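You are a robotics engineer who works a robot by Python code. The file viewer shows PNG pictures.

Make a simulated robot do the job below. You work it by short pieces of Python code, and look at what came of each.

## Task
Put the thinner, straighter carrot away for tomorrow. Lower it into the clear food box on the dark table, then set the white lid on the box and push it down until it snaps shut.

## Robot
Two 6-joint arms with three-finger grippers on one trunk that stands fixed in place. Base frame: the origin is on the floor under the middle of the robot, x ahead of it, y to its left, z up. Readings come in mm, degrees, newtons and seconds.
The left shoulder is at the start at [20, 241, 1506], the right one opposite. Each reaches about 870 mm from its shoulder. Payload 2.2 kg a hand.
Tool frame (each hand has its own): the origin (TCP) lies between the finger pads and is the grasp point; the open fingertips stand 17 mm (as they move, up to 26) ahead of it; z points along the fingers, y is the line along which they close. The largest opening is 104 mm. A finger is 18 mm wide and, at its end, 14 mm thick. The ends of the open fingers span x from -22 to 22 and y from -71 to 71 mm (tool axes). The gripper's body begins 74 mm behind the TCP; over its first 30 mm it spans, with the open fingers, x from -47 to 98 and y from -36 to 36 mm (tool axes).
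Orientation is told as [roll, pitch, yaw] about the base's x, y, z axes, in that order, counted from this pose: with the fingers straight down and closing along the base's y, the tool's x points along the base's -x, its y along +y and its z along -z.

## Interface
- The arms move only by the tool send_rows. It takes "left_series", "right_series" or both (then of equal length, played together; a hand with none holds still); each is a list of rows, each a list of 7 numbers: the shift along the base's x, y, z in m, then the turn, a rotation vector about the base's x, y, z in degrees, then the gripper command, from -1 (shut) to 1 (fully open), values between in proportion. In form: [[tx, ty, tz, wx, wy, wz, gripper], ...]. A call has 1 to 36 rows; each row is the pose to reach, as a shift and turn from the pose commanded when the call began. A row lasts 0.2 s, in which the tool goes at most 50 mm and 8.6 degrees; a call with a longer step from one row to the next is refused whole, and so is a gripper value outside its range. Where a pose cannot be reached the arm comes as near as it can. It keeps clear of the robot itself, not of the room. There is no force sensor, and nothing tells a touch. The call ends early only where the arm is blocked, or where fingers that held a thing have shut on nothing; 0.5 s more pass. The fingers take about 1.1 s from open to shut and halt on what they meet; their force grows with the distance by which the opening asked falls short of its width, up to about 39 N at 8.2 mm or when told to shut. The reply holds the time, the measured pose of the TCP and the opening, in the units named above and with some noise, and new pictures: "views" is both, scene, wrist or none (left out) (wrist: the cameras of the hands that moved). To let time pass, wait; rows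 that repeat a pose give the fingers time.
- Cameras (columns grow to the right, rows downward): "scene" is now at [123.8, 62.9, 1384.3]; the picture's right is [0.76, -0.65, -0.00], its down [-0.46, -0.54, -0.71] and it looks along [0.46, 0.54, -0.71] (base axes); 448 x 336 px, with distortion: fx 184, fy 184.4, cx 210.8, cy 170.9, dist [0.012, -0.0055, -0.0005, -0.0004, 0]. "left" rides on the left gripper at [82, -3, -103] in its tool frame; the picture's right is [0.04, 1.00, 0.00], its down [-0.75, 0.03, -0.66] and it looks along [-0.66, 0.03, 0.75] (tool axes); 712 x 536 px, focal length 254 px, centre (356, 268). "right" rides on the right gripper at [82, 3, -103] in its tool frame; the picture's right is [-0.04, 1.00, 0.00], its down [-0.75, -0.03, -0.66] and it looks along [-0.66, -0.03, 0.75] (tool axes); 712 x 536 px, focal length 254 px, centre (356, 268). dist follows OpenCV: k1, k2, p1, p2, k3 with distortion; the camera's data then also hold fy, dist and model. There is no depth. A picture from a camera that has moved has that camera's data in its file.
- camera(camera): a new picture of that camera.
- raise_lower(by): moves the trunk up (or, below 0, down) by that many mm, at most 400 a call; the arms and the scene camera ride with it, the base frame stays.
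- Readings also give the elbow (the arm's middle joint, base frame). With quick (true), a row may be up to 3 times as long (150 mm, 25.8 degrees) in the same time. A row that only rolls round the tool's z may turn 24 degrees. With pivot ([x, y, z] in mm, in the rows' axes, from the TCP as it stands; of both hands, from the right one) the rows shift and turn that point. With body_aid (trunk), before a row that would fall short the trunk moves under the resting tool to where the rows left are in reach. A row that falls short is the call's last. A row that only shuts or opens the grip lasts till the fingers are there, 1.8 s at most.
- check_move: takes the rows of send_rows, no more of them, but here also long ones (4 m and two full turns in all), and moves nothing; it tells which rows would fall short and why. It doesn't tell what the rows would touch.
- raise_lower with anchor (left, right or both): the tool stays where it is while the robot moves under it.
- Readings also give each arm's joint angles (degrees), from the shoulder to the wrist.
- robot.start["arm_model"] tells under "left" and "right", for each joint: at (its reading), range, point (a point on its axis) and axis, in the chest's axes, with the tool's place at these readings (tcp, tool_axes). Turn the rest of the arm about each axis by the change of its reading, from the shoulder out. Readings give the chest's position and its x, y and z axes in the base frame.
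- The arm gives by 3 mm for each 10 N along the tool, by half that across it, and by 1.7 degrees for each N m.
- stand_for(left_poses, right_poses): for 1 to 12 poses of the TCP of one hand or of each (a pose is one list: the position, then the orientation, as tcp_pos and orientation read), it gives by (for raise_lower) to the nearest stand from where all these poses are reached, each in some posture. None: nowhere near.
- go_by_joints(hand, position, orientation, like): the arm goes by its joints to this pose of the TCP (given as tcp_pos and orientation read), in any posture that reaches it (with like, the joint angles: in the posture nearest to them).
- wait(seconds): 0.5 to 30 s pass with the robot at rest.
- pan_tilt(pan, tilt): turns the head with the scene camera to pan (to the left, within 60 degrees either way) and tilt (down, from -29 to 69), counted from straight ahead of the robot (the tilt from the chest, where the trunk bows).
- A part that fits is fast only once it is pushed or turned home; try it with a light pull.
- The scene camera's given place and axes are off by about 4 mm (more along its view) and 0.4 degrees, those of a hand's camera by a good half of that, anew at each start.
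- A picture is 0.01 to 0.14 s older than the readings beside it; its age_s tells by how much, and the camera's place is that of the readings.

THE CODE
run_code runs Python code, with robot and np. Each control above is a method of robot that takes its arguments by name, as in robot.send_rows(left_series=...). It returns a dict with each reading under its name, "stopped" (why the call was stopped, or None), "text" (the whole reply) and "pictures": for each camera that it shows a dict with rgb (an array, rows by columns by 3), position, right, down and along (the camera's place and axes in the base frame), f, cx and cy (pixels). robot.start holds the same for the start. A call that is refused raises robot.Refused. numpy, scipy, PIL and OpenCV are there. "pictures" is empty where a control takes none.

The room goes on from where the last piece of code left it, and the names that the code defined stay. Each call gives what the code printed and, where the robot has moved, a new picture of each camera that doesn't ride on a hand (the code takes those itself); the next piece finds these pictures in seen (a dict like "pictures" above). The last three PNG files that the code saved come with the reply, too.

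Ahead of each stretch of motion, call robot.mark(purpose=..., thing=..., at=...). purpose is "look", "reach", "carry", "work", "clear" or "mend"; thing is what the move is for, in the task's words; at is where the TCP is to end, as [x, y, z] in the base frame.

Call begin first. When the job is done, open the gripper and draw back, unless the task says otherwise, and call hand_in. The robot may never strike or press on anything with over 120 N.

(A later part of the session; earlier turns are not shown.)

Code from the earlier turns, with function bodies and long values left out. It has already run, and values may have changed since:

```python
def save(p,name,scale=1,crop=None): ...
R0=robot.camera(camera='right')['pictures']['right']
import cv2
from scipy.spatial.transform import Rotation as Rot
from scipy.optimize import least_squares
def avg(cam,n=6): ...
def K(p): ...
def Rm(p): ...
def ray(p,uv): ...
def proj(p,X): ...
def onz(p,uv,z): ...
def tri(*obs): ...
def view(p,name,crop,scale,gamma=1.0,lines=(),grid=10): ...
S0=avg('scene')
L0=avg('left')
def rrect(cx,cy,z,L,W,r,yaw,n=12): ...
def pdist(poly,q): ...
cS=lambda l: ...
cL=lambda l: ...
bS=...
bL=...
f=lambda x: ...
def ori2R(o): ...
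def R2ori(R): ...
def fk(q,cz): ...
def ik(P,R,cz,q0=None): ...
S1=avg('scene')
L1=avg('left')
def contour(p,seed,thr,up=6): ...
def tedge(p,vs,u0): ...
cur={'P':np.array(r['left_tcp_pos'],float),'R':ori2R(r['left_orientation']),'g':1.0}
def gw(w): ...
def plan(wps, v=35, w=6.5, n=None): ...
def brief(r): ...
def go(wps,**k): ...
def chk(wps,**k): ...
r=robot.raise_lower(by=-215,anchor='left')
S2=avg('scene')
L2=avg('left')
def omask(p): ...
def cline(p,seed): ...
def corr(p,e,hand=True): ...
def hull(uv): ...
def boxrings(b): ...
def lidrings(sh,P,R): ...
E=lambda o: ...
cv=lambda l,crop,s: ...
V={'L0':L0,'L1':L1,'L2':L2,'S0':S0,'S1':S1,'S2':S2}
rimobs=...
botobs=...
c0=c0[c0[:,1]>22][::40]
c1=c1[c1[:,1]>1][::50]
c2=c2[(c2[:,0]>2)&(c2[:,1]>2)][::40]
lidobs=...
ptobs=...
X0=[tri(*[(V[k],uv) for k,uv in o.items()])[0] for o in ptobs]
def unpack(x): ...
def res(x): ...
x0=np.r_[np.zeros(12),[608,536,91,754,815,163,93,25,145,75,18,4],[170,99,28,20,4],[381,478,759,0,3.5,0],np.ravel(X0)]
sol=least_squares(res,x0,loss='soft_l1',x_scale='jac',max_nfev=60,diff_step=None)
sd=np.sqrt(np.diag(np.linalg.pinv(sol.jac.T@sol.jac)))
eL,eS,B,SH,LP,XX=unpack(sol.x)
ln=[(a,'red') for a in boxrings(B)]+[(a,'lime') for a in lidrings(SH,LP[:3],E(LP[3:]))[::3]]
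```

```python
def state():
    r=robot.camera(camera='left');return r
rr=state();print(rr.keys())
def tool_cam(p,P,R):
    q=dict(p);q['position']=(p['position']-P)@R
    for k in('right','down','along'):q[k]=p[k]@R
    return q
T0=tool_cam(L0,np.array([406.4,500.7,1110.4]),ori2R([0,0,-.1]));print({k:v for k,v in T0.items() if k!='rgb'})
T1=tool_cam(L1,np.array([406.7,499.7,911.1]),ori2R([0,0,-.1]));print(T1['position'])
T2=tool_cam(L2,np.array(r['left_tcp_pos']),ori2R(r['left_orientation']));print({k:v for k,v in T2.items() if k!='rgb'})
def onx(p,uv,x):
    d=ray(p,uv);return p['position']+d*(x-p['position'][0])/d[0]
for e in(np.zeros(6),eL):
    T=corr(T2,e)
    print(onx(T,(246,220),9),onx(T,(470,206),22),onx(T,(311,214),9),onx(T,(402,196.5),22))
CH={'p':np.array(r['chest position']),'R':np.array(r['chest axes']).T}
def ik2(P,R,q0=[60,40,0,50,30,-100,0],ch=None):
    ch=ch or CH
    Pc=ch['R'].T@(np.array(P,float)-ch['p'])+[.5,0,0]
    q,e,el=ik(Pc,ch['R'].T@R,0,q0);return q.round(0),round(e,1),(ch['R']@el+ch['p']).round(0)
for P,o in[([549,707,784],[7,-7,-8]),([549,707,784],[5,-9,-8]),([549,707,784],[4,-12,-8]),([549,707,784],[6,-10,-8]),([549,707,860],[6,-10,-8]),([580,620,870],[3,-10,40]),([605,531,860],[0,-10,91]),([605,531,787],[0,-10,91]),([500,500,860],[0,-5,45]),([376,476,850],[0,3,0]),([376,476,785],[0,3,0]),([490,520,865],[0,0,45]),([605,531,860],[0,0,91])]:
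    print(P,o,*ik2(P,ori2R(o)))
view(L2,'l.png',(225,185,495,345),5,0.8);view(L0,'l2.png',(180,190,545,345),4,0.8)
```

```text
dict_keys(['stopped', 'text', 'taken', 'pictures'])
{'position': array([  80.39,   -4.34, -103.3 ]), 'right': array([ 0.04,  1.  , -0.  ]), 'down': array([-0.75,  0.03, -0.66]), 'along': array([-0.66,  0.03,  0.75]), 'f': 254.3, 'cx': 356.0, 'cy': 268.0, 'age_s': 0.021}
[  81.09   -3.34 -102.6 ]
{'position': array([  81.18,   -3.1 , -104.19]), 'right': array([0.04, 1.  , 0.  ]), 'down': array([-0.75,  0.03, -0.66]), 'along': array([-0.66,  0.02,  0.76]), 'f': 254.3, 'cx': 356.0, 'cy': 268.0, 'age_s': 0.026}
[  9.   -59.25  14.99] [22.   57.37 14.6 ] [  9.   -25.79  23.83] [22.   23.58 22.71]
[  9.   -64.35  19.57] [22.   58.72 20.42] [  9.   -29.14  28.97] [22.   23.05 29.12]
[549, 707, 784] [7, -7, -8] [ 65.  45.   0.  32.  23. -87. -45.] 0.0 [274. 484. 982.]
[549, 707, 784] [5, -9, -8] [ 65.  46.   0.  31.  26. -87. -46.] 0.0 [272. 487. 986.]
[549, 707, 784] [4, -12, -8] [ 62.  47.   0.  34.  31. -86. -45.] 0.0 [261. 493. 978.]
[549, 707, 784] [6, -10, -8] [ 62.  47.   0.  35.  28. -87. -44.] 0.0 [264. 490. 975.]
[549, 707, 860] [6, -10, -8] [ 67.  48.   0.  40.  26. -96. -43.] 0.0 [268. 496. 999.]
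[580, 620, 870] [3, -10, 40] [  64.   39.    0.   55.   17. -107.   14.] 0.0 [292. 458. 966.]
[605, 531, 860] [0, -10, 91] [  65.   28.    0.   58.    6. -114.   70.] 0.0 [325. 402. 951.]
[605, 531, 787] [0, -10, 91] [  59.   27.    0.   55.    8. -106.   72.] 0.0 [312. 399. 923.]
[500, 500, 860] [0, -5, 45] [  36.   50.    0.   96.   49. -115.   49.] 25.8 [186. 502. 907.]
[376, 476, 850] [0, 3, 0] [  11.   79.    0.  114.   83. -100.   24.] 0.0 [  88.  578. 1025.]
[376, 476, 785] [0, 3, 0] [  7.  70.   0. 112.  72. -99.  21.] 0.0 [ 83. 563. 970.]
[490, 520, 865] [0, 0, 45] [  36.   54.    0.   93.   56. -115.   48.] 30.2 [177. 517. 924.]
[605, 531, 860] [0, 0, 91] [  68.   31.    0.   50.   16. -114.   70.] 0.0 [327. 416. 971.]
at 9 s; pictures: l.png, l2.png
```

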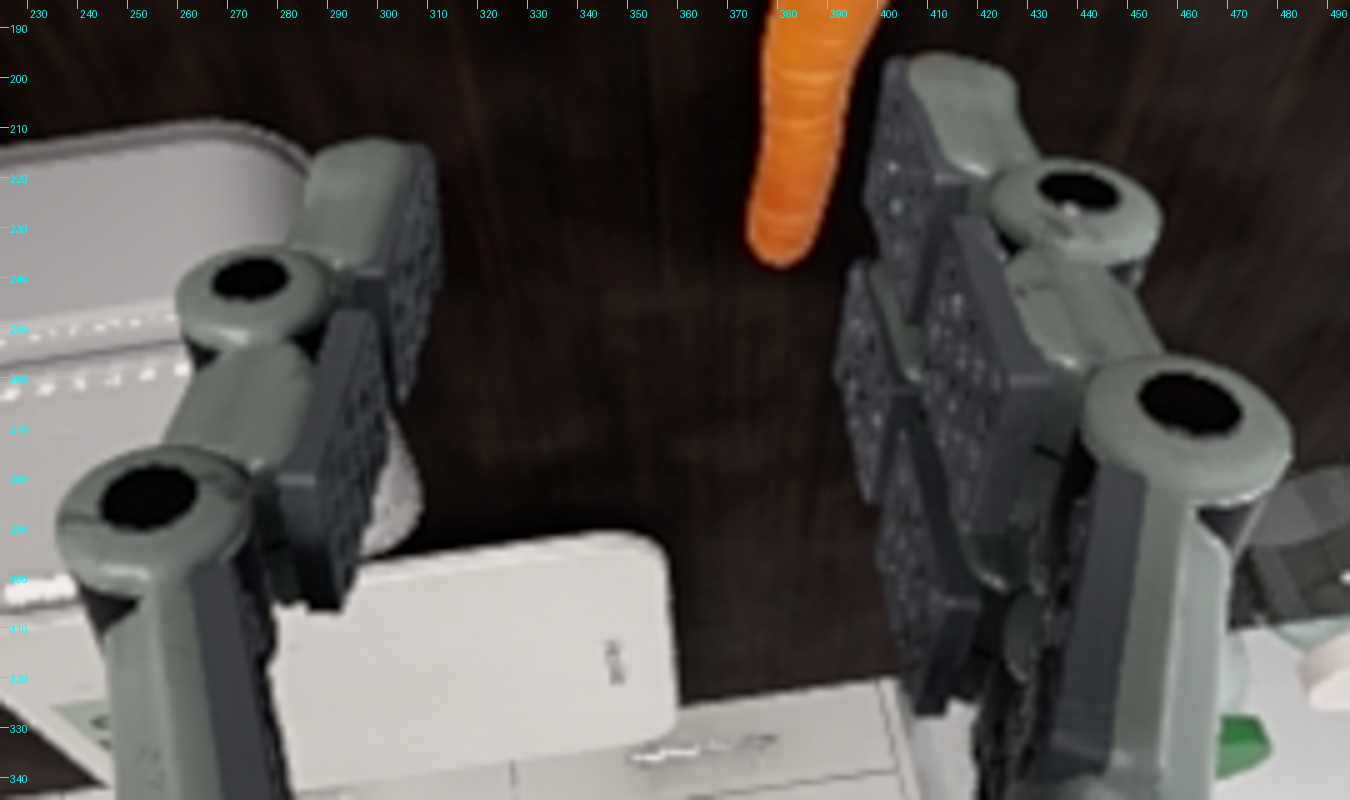

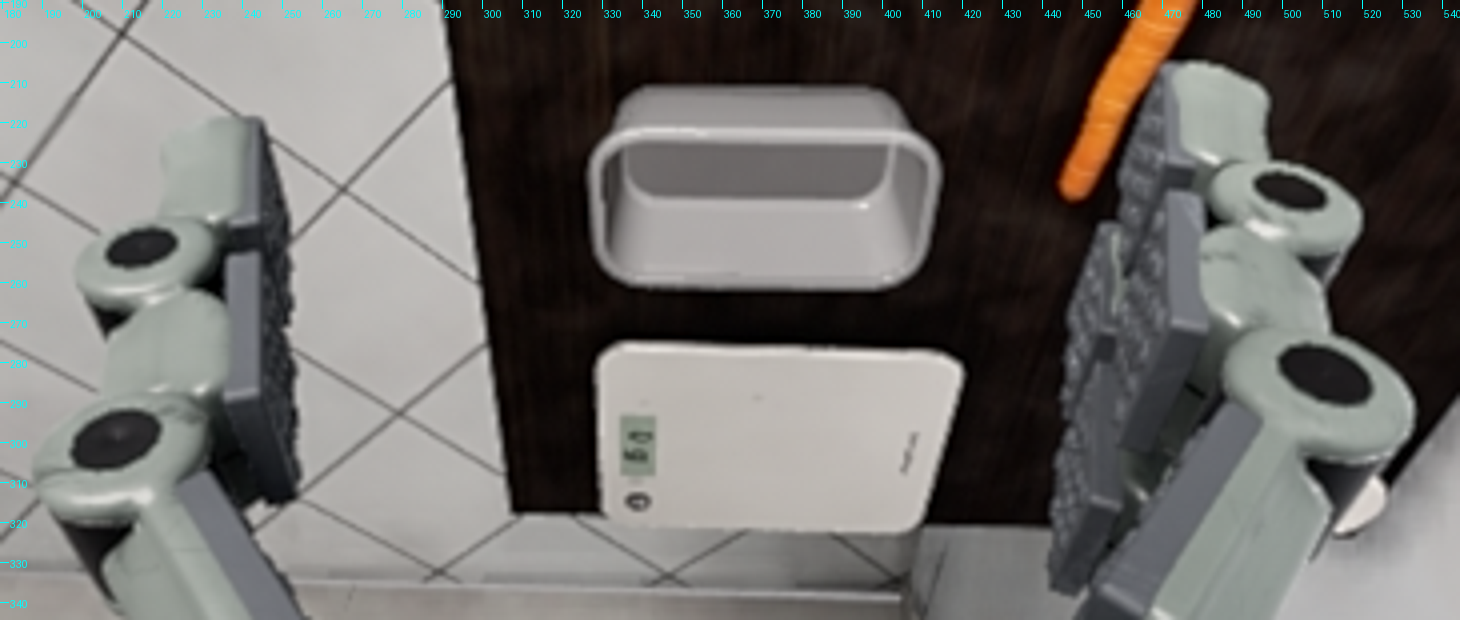

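```python
cur['P']=np.array([504.6,664.3,878.7]);cur['R']=ori2R([8.3,-14.2,-6.9])
OC=[4,-9,-8.5]
chk([([543,708,822],OC,gw(44)),([548.7,710,784],OC,gw(44))])
robot.mark(purpose='reach',thing='thinner, straighter carrot',at=[549,710,784])
r=go([([543,708.5,820],OC,gw(44))])
r3=r;S3=avg('scene');L3=avg('left')
view(L3,'l.png',(0,0,712,536),2,0.8,grid=50)
view(S3,'s.png',(110,10,270,130),8,0.8)
```

```text
5 every row is in reach
{'t': 10.2, 'stopped': None, 'left_tcp_pos': [543.0, 708.7, 818.7], 'left_orientation': [3.4, -8.8, -8.7], 'left_grip_width': 45.6, 'left_joint angles': [67.0, 47.5, 0.0, 33.6, 26.6, -92.5, -46.6], 'left_elbow': [267.0, 494.7, 996.8], 'chest position': [34.3, -0.2, 1091.1]}
at 10 s; pictures: scene, l.png, s.png
```

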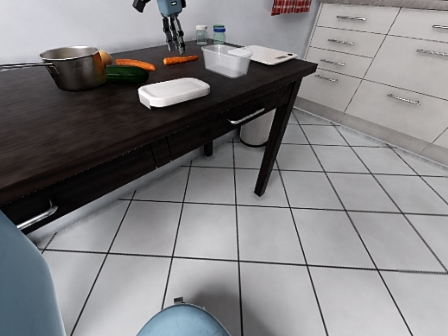

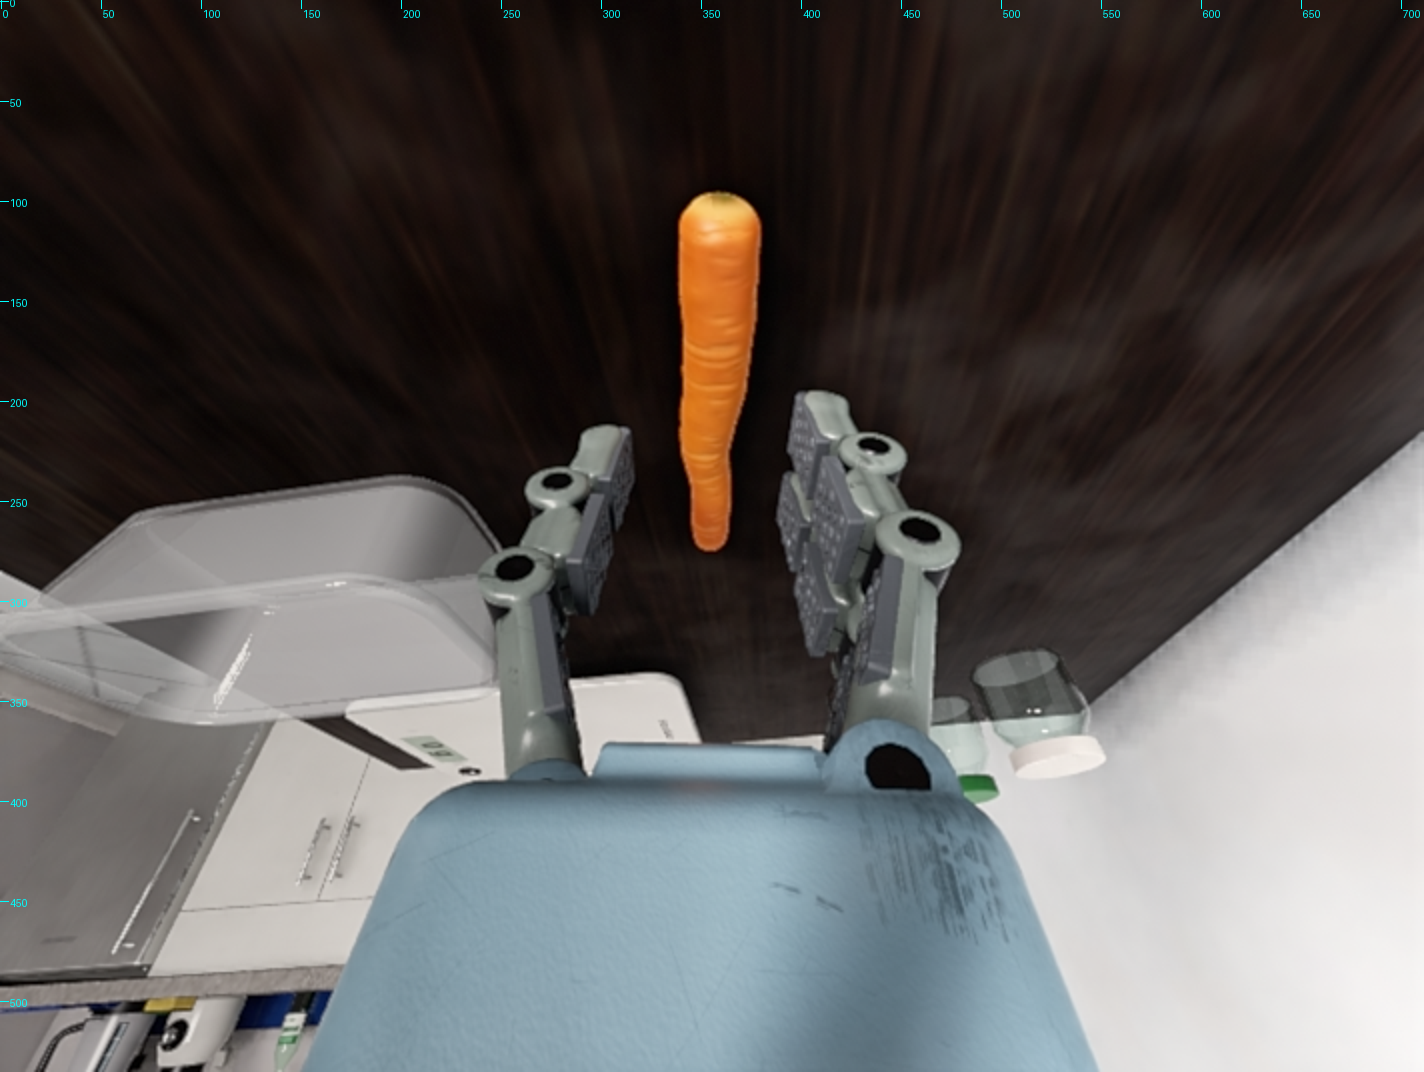

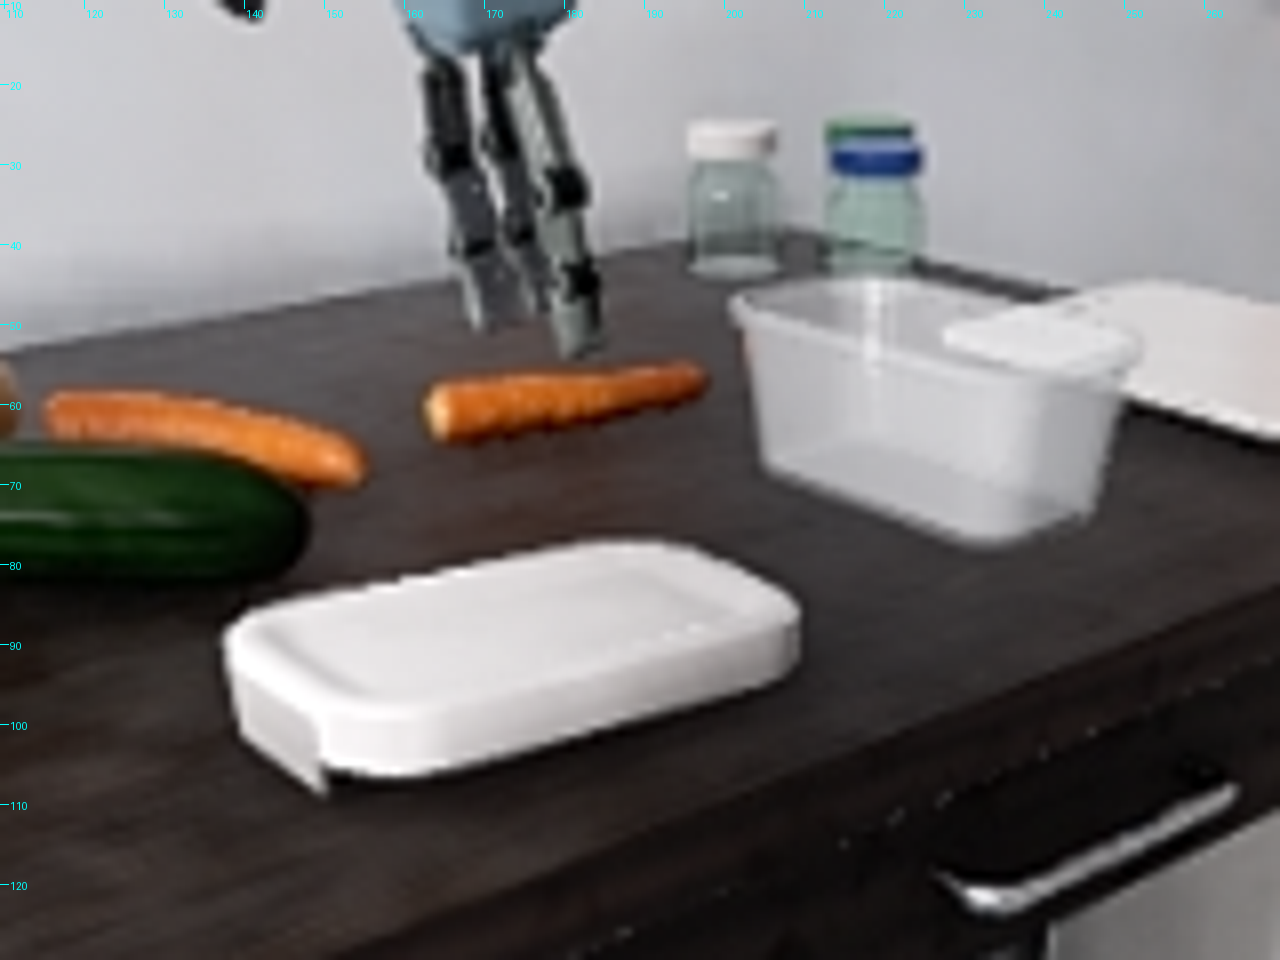

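```python
for e in(np.zeros(6),eL):
    C=lambda p:corr(p,e)
    print('thick',tri((C(L0),(478.5,176)),(C(L1),(539.5,239.8)),(C(L2),(409.3,109.8)),(C(L3),(361,97.5))))
    print('tip',tri((C(L0),(447.8,236)),(C(L2),(380.7,231.5)),(C(L3),(354.3,266.5))))
    c=cline(L3,(358,150));c=c[np.linspace(0,len(c)-1,11).astype(int)];X=onz(C(L3),c[:,:2],764);print(X[:,:2].T)
```

```text
thick (array([489. , 719. , 767.6]), [2.3, 1.5, 0.7, 0.7])
tip (array([617.8, 702.3, 766.1]), [1.2, 0.2, 0.9])
[[489.79 497.49 506.33 516.16 526.45 538.58 552.14 566.69 584.71 605.57 629.92]
 [716.7  716.76 715.69 714.79 713.54 711.77 708.74 705.77 704.98 703.64 701.16]]
thick (array([486.6, 717.1, 763.5]), [0.5, 0.4, 0.2, 0.3])
tip (array([616.5, 699.2, 762.1]), [0.7, 0.5, 0.5])
[[485.86 493.59 502.45 512.3  522.6  534.74 548.28 562.8  580.77 601.53 625.72]
 [715.17 715.18 714.06 713.1  711.79 709.95 706.84 703.77 702.89 701.44 698.84]]
at 10 s; pictures: none, as the robot has not moved
```

```python
robot.mark(purpose='reach',thing='thinner, straighter carrot',at=[545,708,783])
rows,end=plan([([545,708,784],OC,gw(44))],v=18)
rows.append(rows[-1][:6]+[gw(14)])
r=robot.send_rows(left_series=rows);brief(r);cur.update(P=end[0],R=end[1],g=gw(14))
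r4=r;S4=avg('scene');L4=avg('left')
view(L4,'l.png',(0,0,712,536),2,0.8,grid=50)
view(S4,'s.png',(110,10,270,130),8,0.8)
```

```text
{'t': 11.8, 'stopped': None, 'left_tcp_pos': [544.3, 708.5, 787.9], 'left_orientation': [3.6, -8.8, -8.7], 'left_grip_width': 19.1, 'left_joint angles': [66.2, 46.3, 0.0, 29.4, 26.4, -87.5, -47.6], 'left_elbow': [272.6, 492.1, 990.6], 'chest position': [33.8, -1.3, 1091.3]}
at 12 s; pictures: scene, l.png, s.png
```

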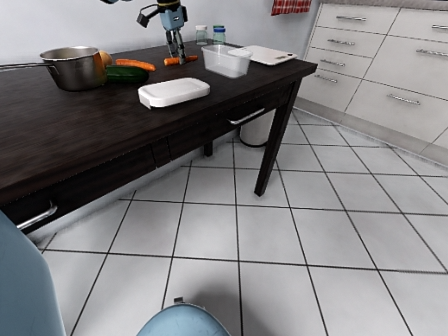

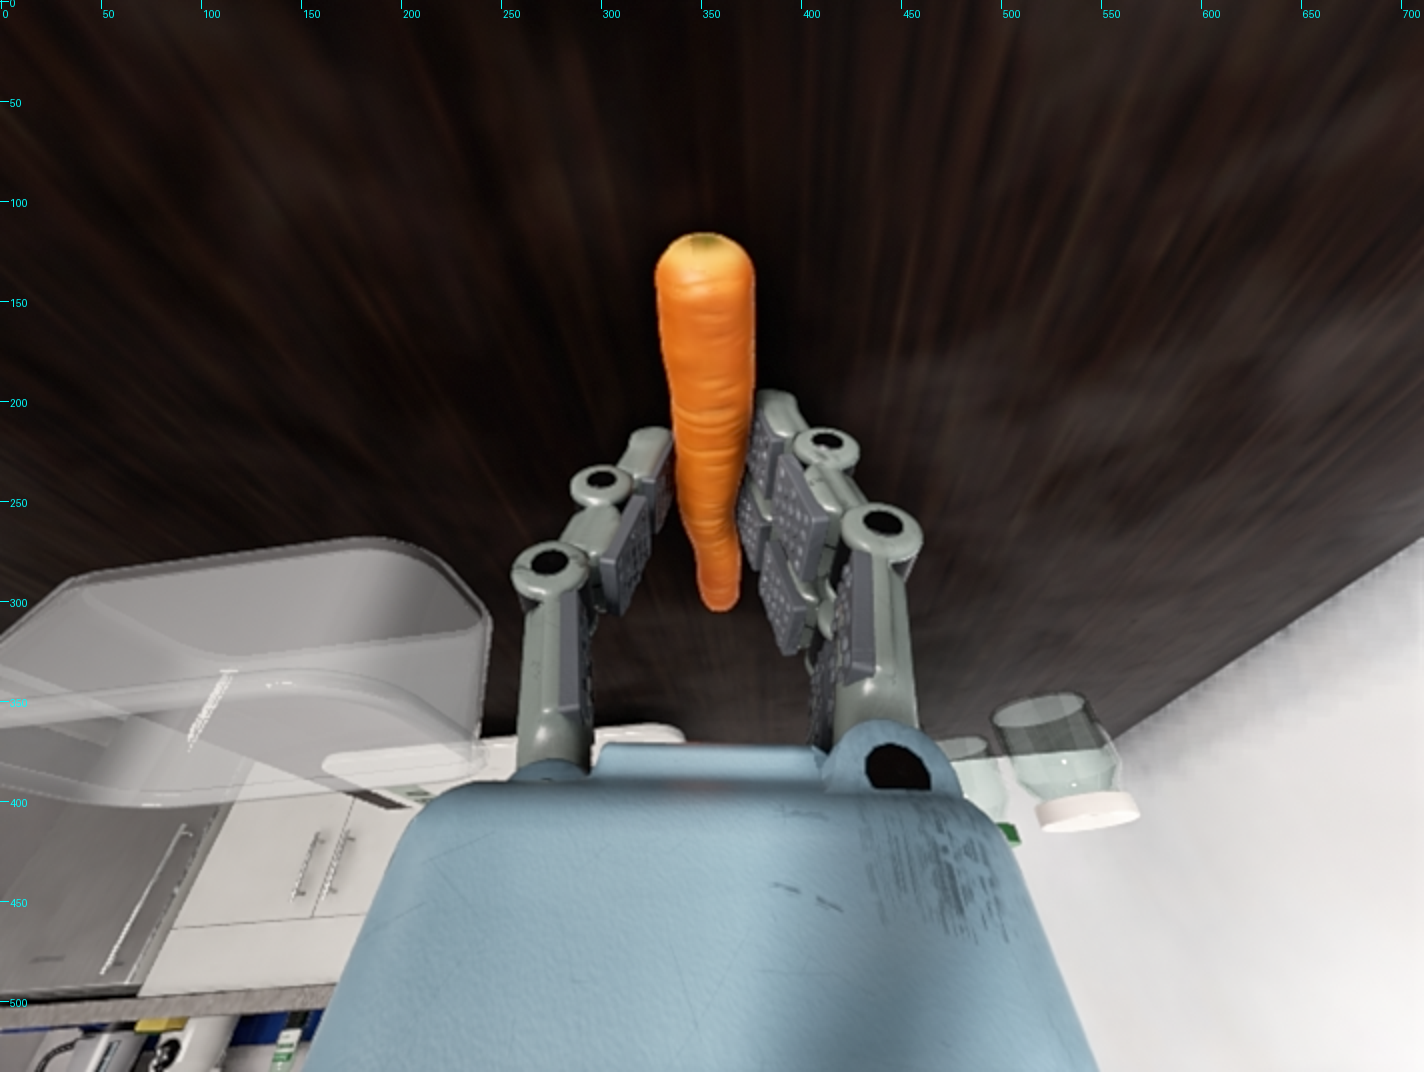

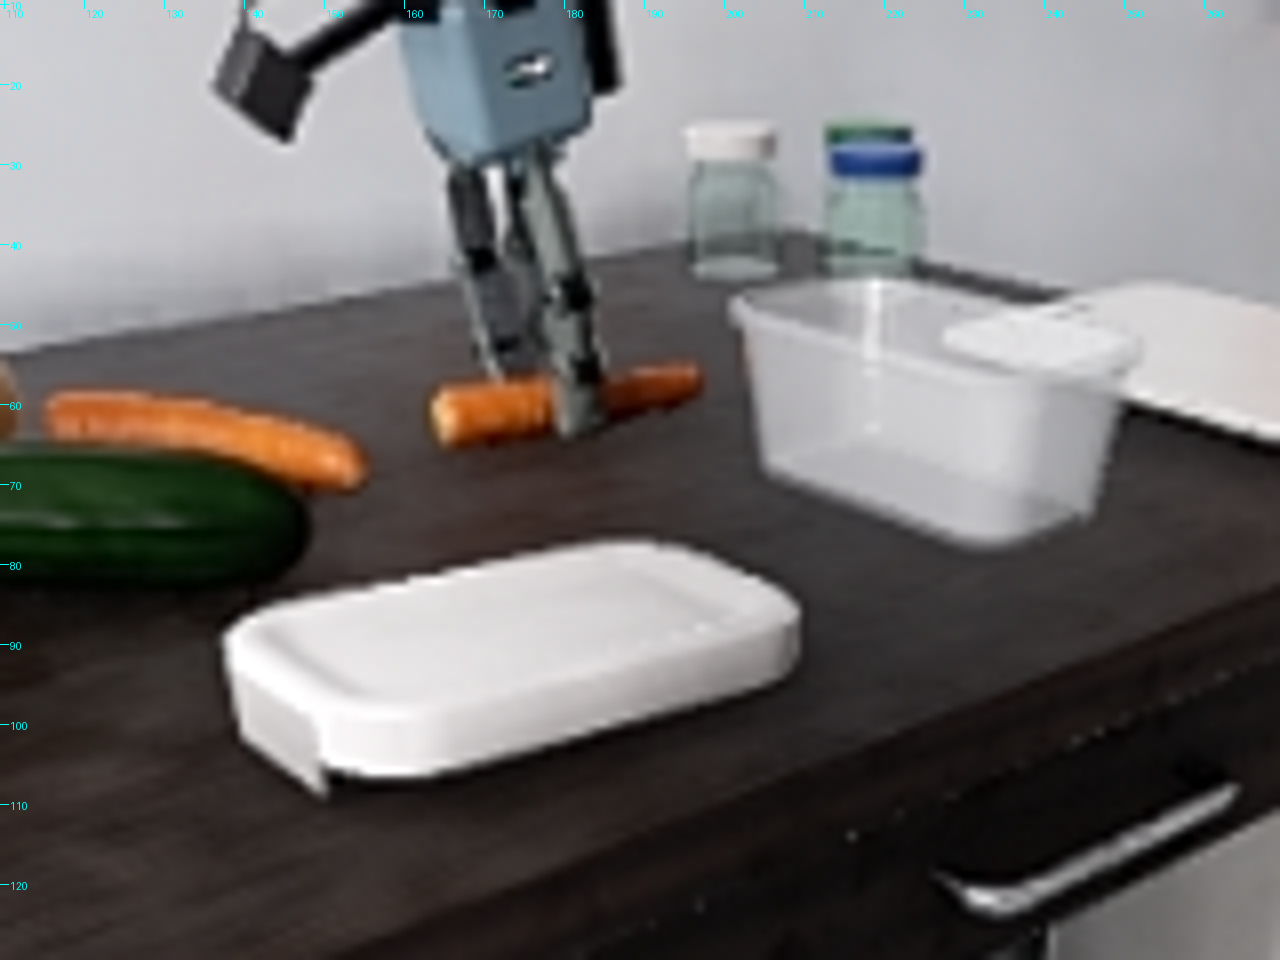

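```python
g=gw(14)
wp=[([546,703,830],[4,-9,-4],g),([575,630,868],[3,-9,42],g),([606,526,858],[0,-8,88],g)]
rows,_=plan(wp);c=robot.check_move(left_series=rows);print(len(rows),c['text'])
if 'every row' in c['text']:
    robot.mark(purpose='carry',thing='thinner, straighter carrot',at=[606,526,791])
    r=go(wp)
    r5=r;S5=avg('scene');L5=avg('left')
    ln=[(a,'red') for a in boxrings(B)]
    view(corr(L5,eL),'l.png',(0,0,712,536),2,0.8,grid=50,lines=ln)
    view(S5,'s.png',(150,0,290,110),9,0.8)
```

```text
21 every row is in reach
{'t': 16.8, 'stopped': None, 'left_tcp_pos': [605.9, 527.3, 859.1], 'left_orientation': [-0.1, -7.8, 87.8], 'left_grip_width': 19.1, 'left_joint angles': [64.4, 28.6, 0.0, 58.3, 9.1, -114.4, 67.8], 'left_elbow': [321.6, 404.2, 947.4], 'chest position': [34.8, 1.2, 1089.7]}
at 17 s; pictures: scene, l.png, s.png
```

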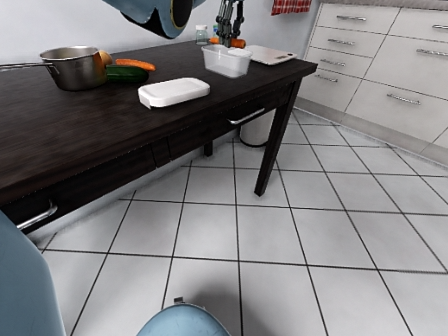

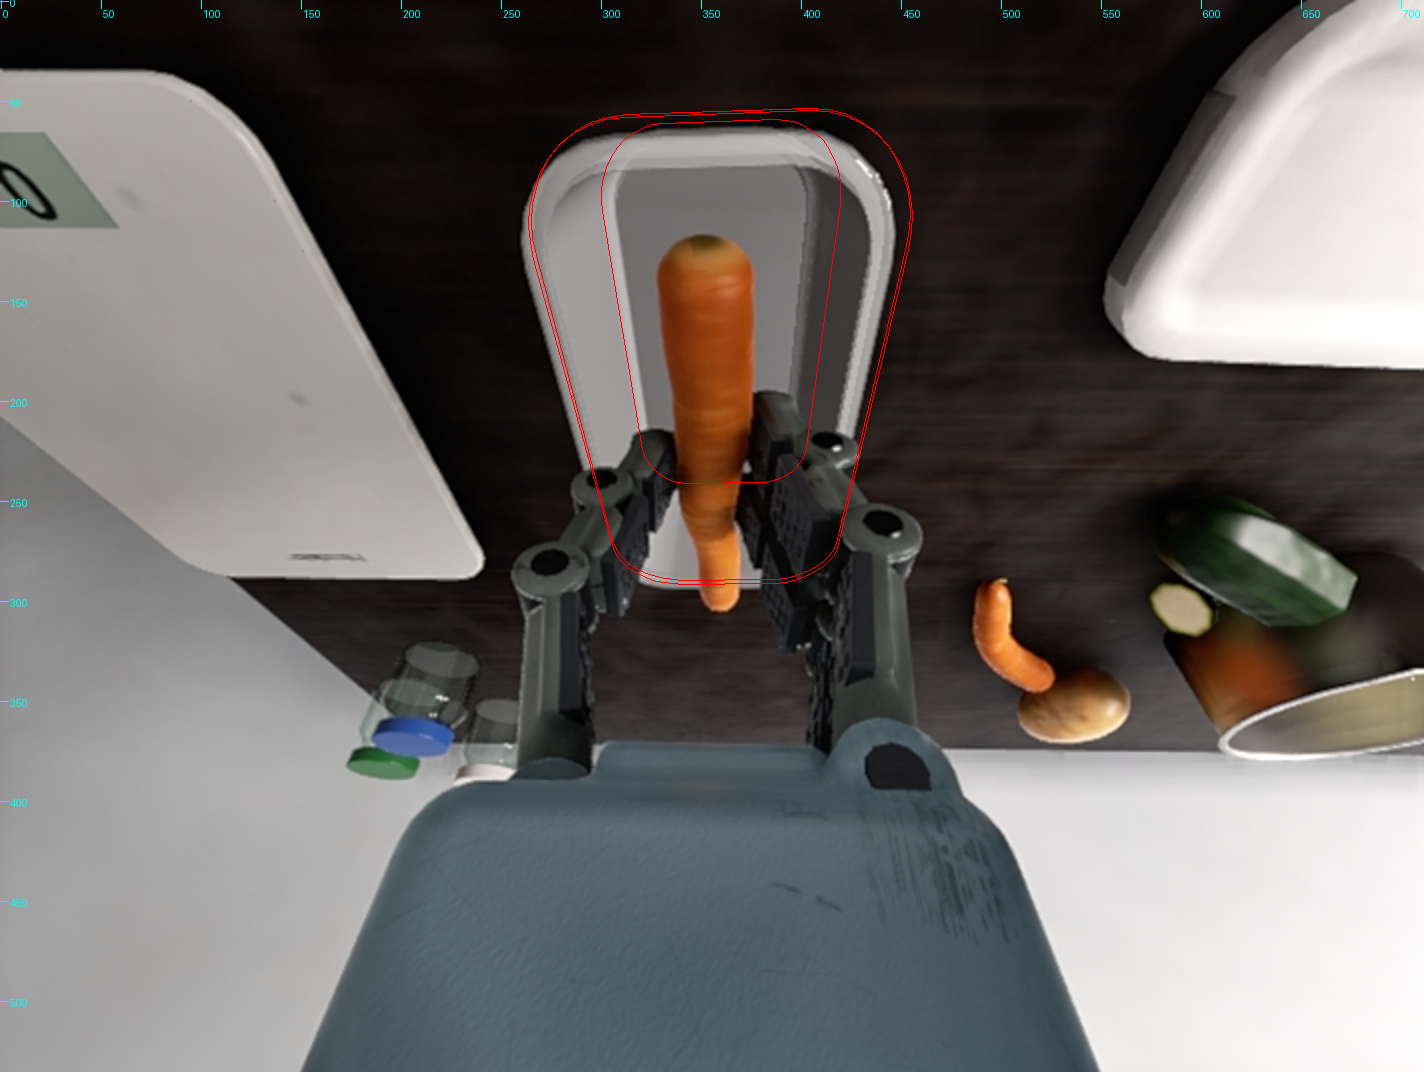

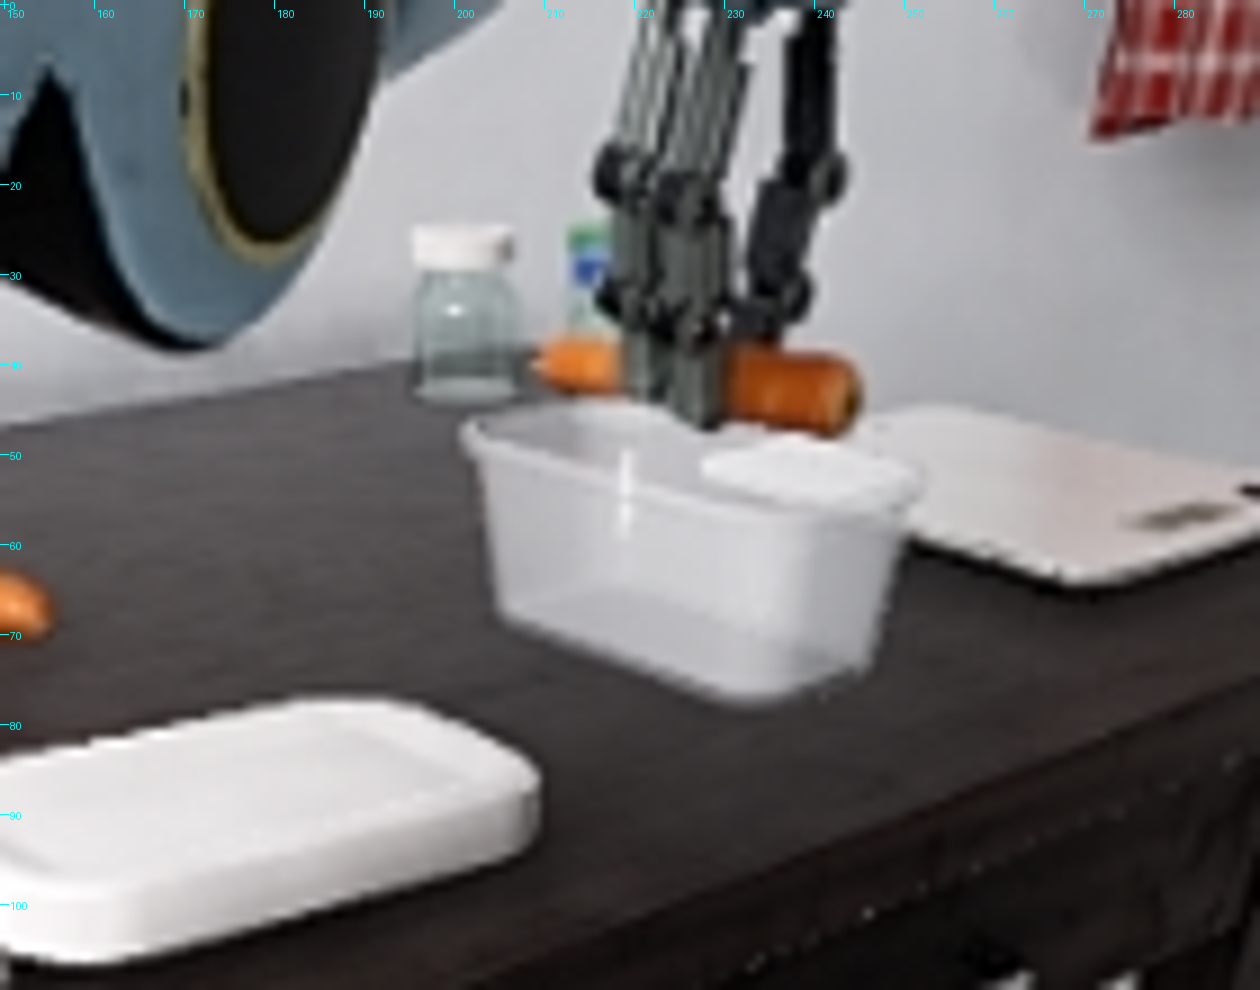

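```python
view(L5,'l.png',(245,50,465,315),4,1.0)
view(L5,'l2.png',(480,0,712,320),4,1.0)
view(L3,'l3.png',(0,225,360,400),4,0.9)
```

```text
at 17 s; pictures: l.png, l2.png, l3.png
```

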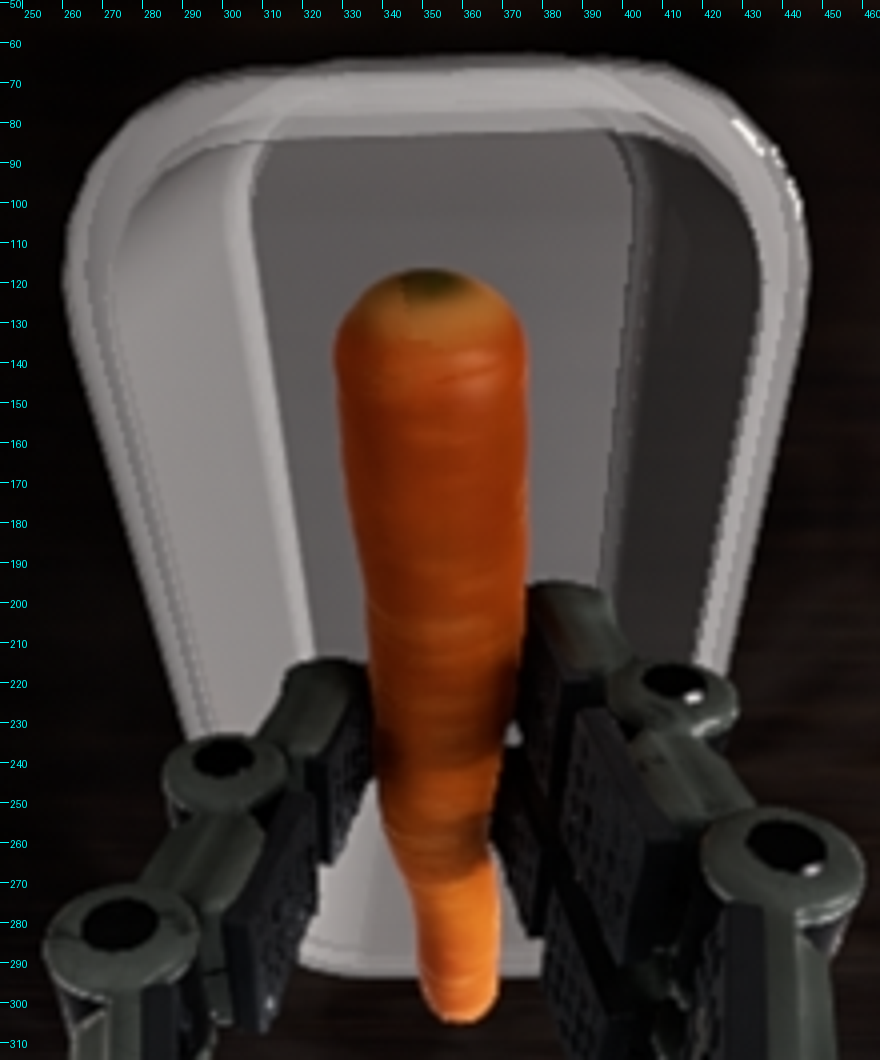

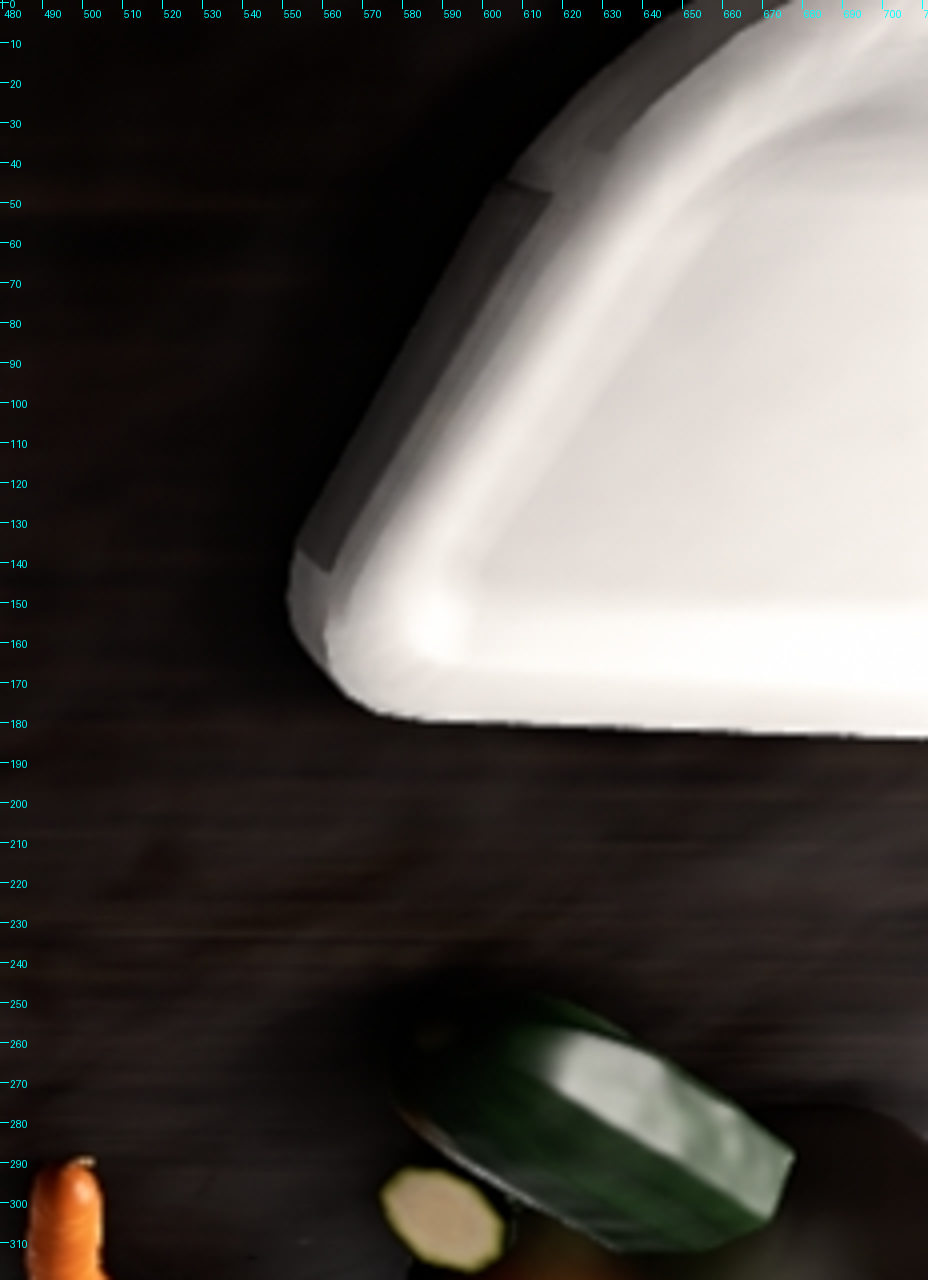

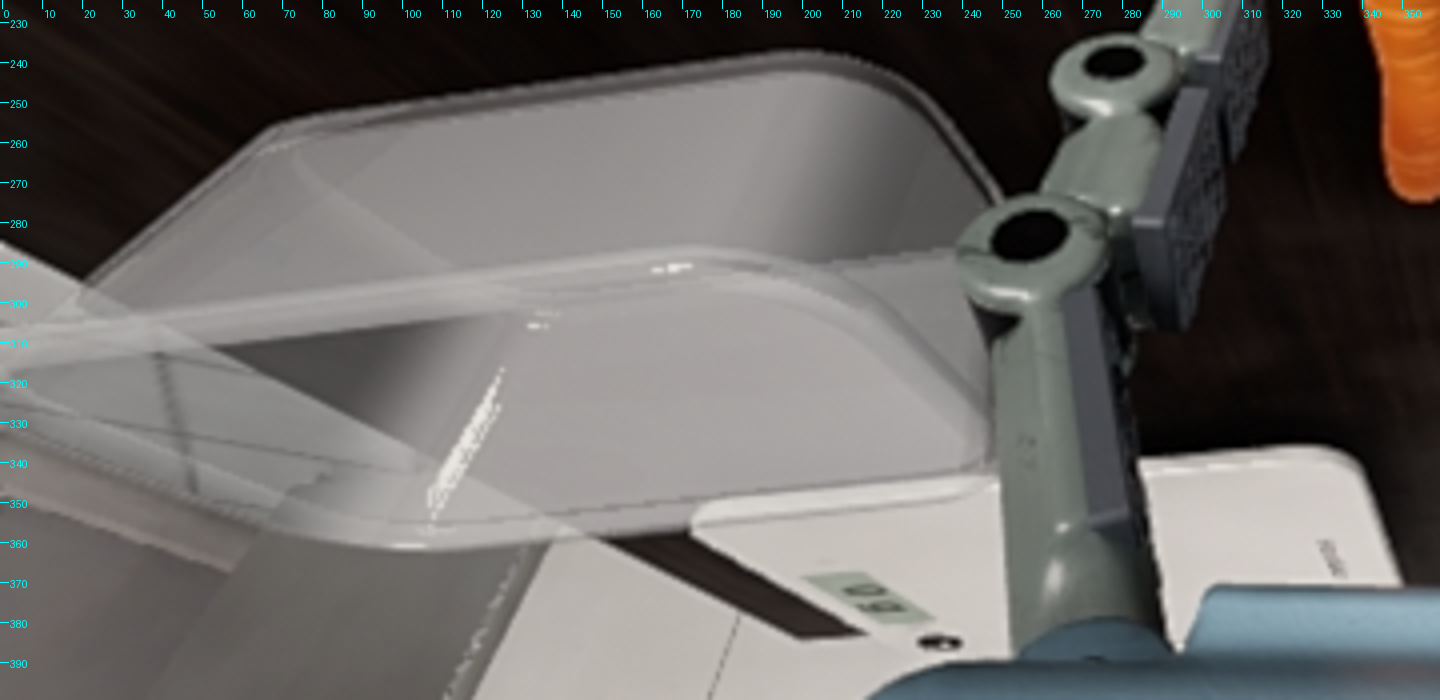

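```python
print([robot.camera(camera='left')['pictures']['left']['position'] for _ in range(3)])
V.update(L3=L3,L5=L5)
rimobs['L5']=cv([(62,280),(75,200),(125,120),(200,72),(300,61),(450,57),(600,55),(690,72),(765,135),(803,210),(810,280),(785,420),(755,550),(732,655),(85,390),(130,550),(180,720),(370,978),(520,978)],(245,50),4)
rimobs['L3']=cv([(150,312),(400,278),(600,253),(700,246),(800,272),(880,325),(960,392),(650,535),(500,546),(400,551),(280,535),(150,490),(50,447)],(0,225),4)
botobs['L3']=cv([(270,125),(320,112),(500,85),(700,59),(800,49),(880,65),(930,98),(980,160)],(0,225),4)
lidobs['L5']=cv([(620,55),(550,125),(500,190),(400,370),(300,540),(288,600),(320,660),(380,713),(500,724),(700,731),(900,738)],(480,0),4)
ptobs[0]['L3']=(361,97.5);ptobs[1]['L3']=(354.3,266.5);ptobs[2]['L3']=(199.3,384.8);ptobs[3]['L3']=(332,364.2);ptobs[3]['L5']=(163.7,278.3)
ptobs.append({'L0':(343.2,293.4),'L3':(214,367.3),'L5':(59.5,114)})
ptobs.append({'L0':(368.8,288.8),'L5':(148.5,199)})
X0=[tri(*[(V[k],uv) for k,uv in o.items()])[0] for o in ptobs]
def unpack(x):
    n=3*len(ptobs);return x[:6],x[6:12],x[12:24],x[24:29],x[29:35],x[35:35+n].reshape(-1,3),x[35+n:].reshape(-1,6)
def cams(x):
    eL,eS,*_,N=unpack(x);return {k:corr(p,(eL if k[0]=='L' else eS)+n) for (k,p),n in zip(V.items(),N)}
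def res(x):
    eL,eS,b,sh,lp,X,N=unpack(x);C=cams(x)
    out=[eL/[1.5,1.5,2.5,.2,.2,.2],eS/[3,3,6,.3,.3,.3],(N/[.5,.5,.5,.08,.08,.08]).ravel()];br=boxrings(b);lr=np.vstack(lidrings(sh,lp[:3],E(lp[3:])))
    for k,o in rimobs.items(): out.append((pdist(hull(proj(C[k],np.r_[br[0],br[1]])),o)-.2)/.6)
    for k,o in botobs.items(): out.append((pdist(proj(C[k],br[2]),o)-.2)/.7)
    for k,o in lidobs.items(): out.append((pdist(hull(proj(C[k],lr)),o)-.1)/(1. if k[0]=='L' else .6))
    for Xi,o in zip(X,ptobs):
        for k,uv in o.items(): out.append((proj(C[k],Xi)[0]-uv)/.6)
    return np.concatenate(out)
x0=np.r_[np.zeros(6),eS,B,SH,LP,np.ravel(X0),np.zeros(6*len(V))]
def fit(x0):
    global sol,eL,eS,B,SH,LP,XX,NN,C
    sol=least_squares(res,x0,loss='soft_l1',x_scale='jac',max_nfev=25)
    for a in unpack(sol.x):print(a)
    print(np.sqrt((sol.fun**2).mean()));sd=np.sqrt(np.diag(np.linalg.pinv(sol.jac.T@sol.jac)));print(sd[:35])
    eL,eS,B,SH,LP,XX,NN=unpack(sol.x);C=cams(sol.x)
fit(x0)
T5=tool_cam(L5,np.array(r5['left_tcp_pos']),ori2R(r5['left_orientation']));print(T5['position'])
TN=dict(T5);TN['position']=np.mean([T0['position'],T1['position'],T2['position'],T5['position'],[82,-3,-103],[82,-3,-103]],0)
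T=corr(TN,eL);print(onx(T,(246,220),9),onx(T,(470,206),22),onx(T,(311,214),9),onx(T,(402,196.5),22))
c4=corr(L4,eL);a=onz(c4,(352,119.5),XX[0,2]);b=onz(c4,(360,295),XX[1,2]);print('carrot ends at grasp',a,b)
P4,R4=np.array(r4['left_tcp_pos']),ori2R(r4['left_orientation']);P5,R5=np.array(r5['left_tcp_pos']),ori2R(r5['left_orientation'])
ca=(a-P4)@R4;cb=(b-P4)@R4;print(ca,cb,'now',R5@ca+P5,R5@cb+P5)
ln=[(a,'red') for a in boxrings(B)]+[(a,'lime') for a in lidrings(SH,LP[:3],E(LP[3:]))[::3]]
view(C['L5'],'l.png',(0,0,712,400),2,0.8,grid=50,lines=ln)
```

```text
[array([605.1, 429.9, 948.9]), array([605.1, 429.9, 948.9]), array([605.1, 429.9, 948.9])]
[ 1.33 -0.05 -1.85 -0.12  0.23  0.08]
[ 0.9  -0.51 11.93 -0.03 -0.35 -0.04]
[605.14 534.16  91.46 759.8  817.3  163.39  90.92  26.96 145.63  72.86  23.29   2.93]
[170.42  98.62  30.61  16.42   1.3 ]
[379.2  478.61 762.32   0.38   2.95  -0.24]
[[487.89 719.5  766.78]
 [618.04 702.61 763.88]
 [916.1  380.31 757.48]
 [818.74 647.6  775.86]
 [432.33 679.61 769.04]
 [790.13 483.81 776.34]
 [773.   545.67 775.43]]
[[-0.28 -0.37  0.33 -0.03  0.09  0.  ]
 [-0.02  0.55 -0.2   0.04 -0.03  0.02]
 [ 0.03  0.11 -0.38 -0.01  0.01  0.02]
 [ 0.02 -0.09 -0.02 -0.04 -0.01  0.  ]
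 [-0.07 -0.    0.07  0.01  0.02  0.  ]
 [ 0.07  0.07 -0.01  0.03 -0.02 -0.01]
 [ 0.34 -0.62  0.73 -0.04 -0.01 -0.03]
 [ 0.07  0.22 -0.3   0.02 -0.01 -0.01]]
0.583993128567636
[0.78 1.24 1.35 0.12 0.14 0.13 2.34 2.22 3.02 0.16 0.19 0.2  0.6  0.62 0.25 1.88 1.8  0.69 0.56 0.52 1.69 1.51 1.97 0.56 1.16 0.54 0.96 1.79 2.35
 0.88 0.81 1.74 0.59 0.41 0.23]
[  84.27   -3.12 -102.18]
[  9.   -60.25  18.32] [22.   60.25 18.97] [  9.   -25.81  27.53] [22.   25.22 27.32]
carrot ends at grasp [487.94 714.71 766.78] [618.   706.09 763.88]
[59.21 -3.15 12.03] [-68.68   6.55  35.42] now [606.88 470.18 839.15] [602.21 600.35 833.31]
at 17 s; pictures: l.png
```

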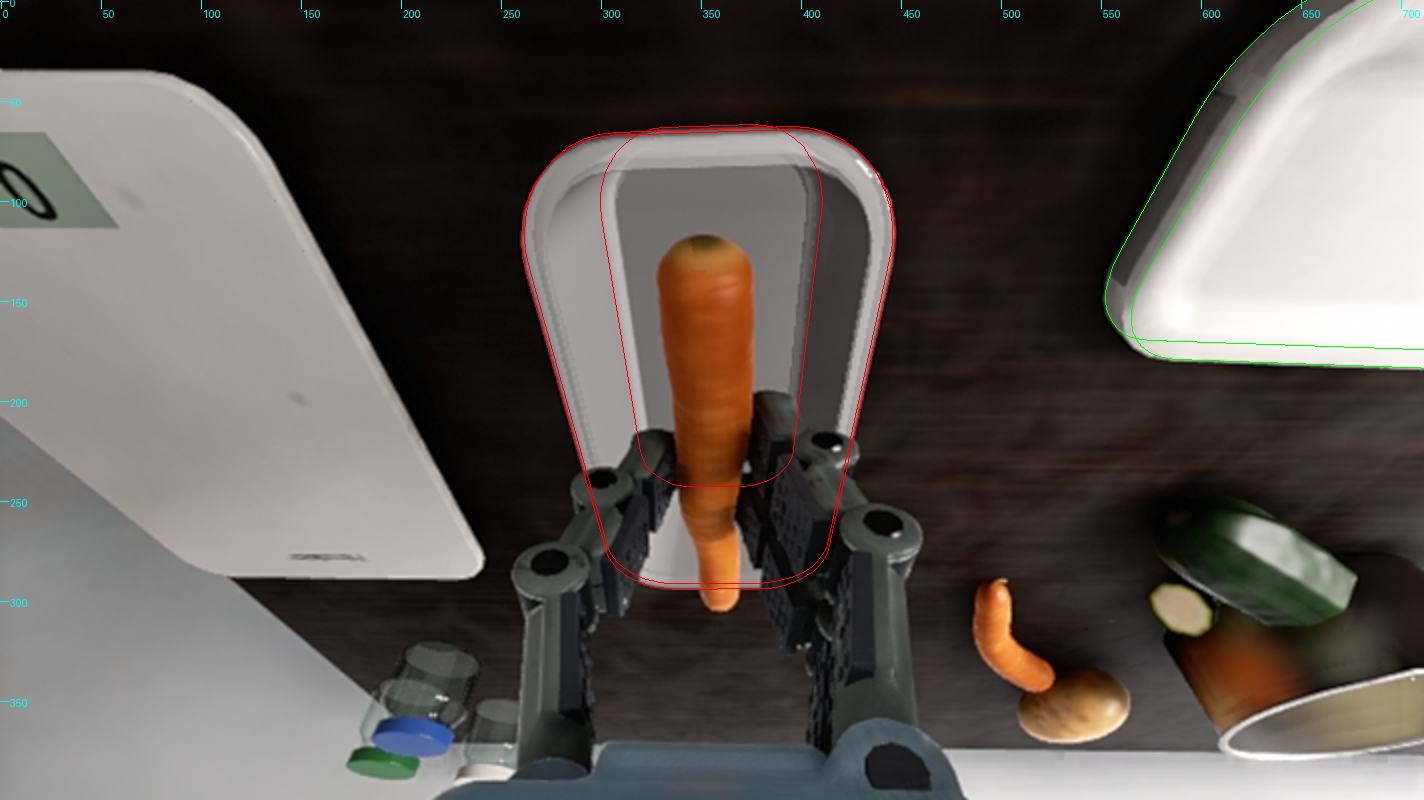

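```python
c5=corr(L5,eL)
for X in(a if False else onz(c4,(352,119.5),XX[0,2]),onz(c4,(360,295),XX[1,2])):
    print(((X-c4['position'])@Rm(c4).T)@Rm(c5)+c5['position'])
robot.mark(purpose='carry',thing='thinner, straighter carrot',at=[605.5,525.5,792])
r=go([([605.5,525.5,792],[0,-9,89],gw(14))],v=16)
r6=r;S6=avg('scene');L6=avg('left')
view(corr(L6,eL),'l.png',(150,0,560,400),3,0.8,grid=50,lines=ln[:3])
view(corr(S6,eS),'s.png',(170,0,290,100),10,0.8,lines=ln[:3])
```

```text
[606.6  465.9  837.95]
[601.91 596.06 831.96]
{'t': 18.3, 'stopped': None, 'left_tcp_pos': [606.3, 525.3, 792.1], 'left_orientation': [-0.1, -8.8, 88.8], 'left_grip_width': 19.1, 'left_joint angles': [58.8, 27.5, 0.0, 56.3, 9.2, -107.0, 70.2], 'left_elbow': [310.3, 400.1, 921.4], 'chest position': [34.8, 1.1, 1089.7]}
at 18 s; pictures: scene, l.png, s.png
```

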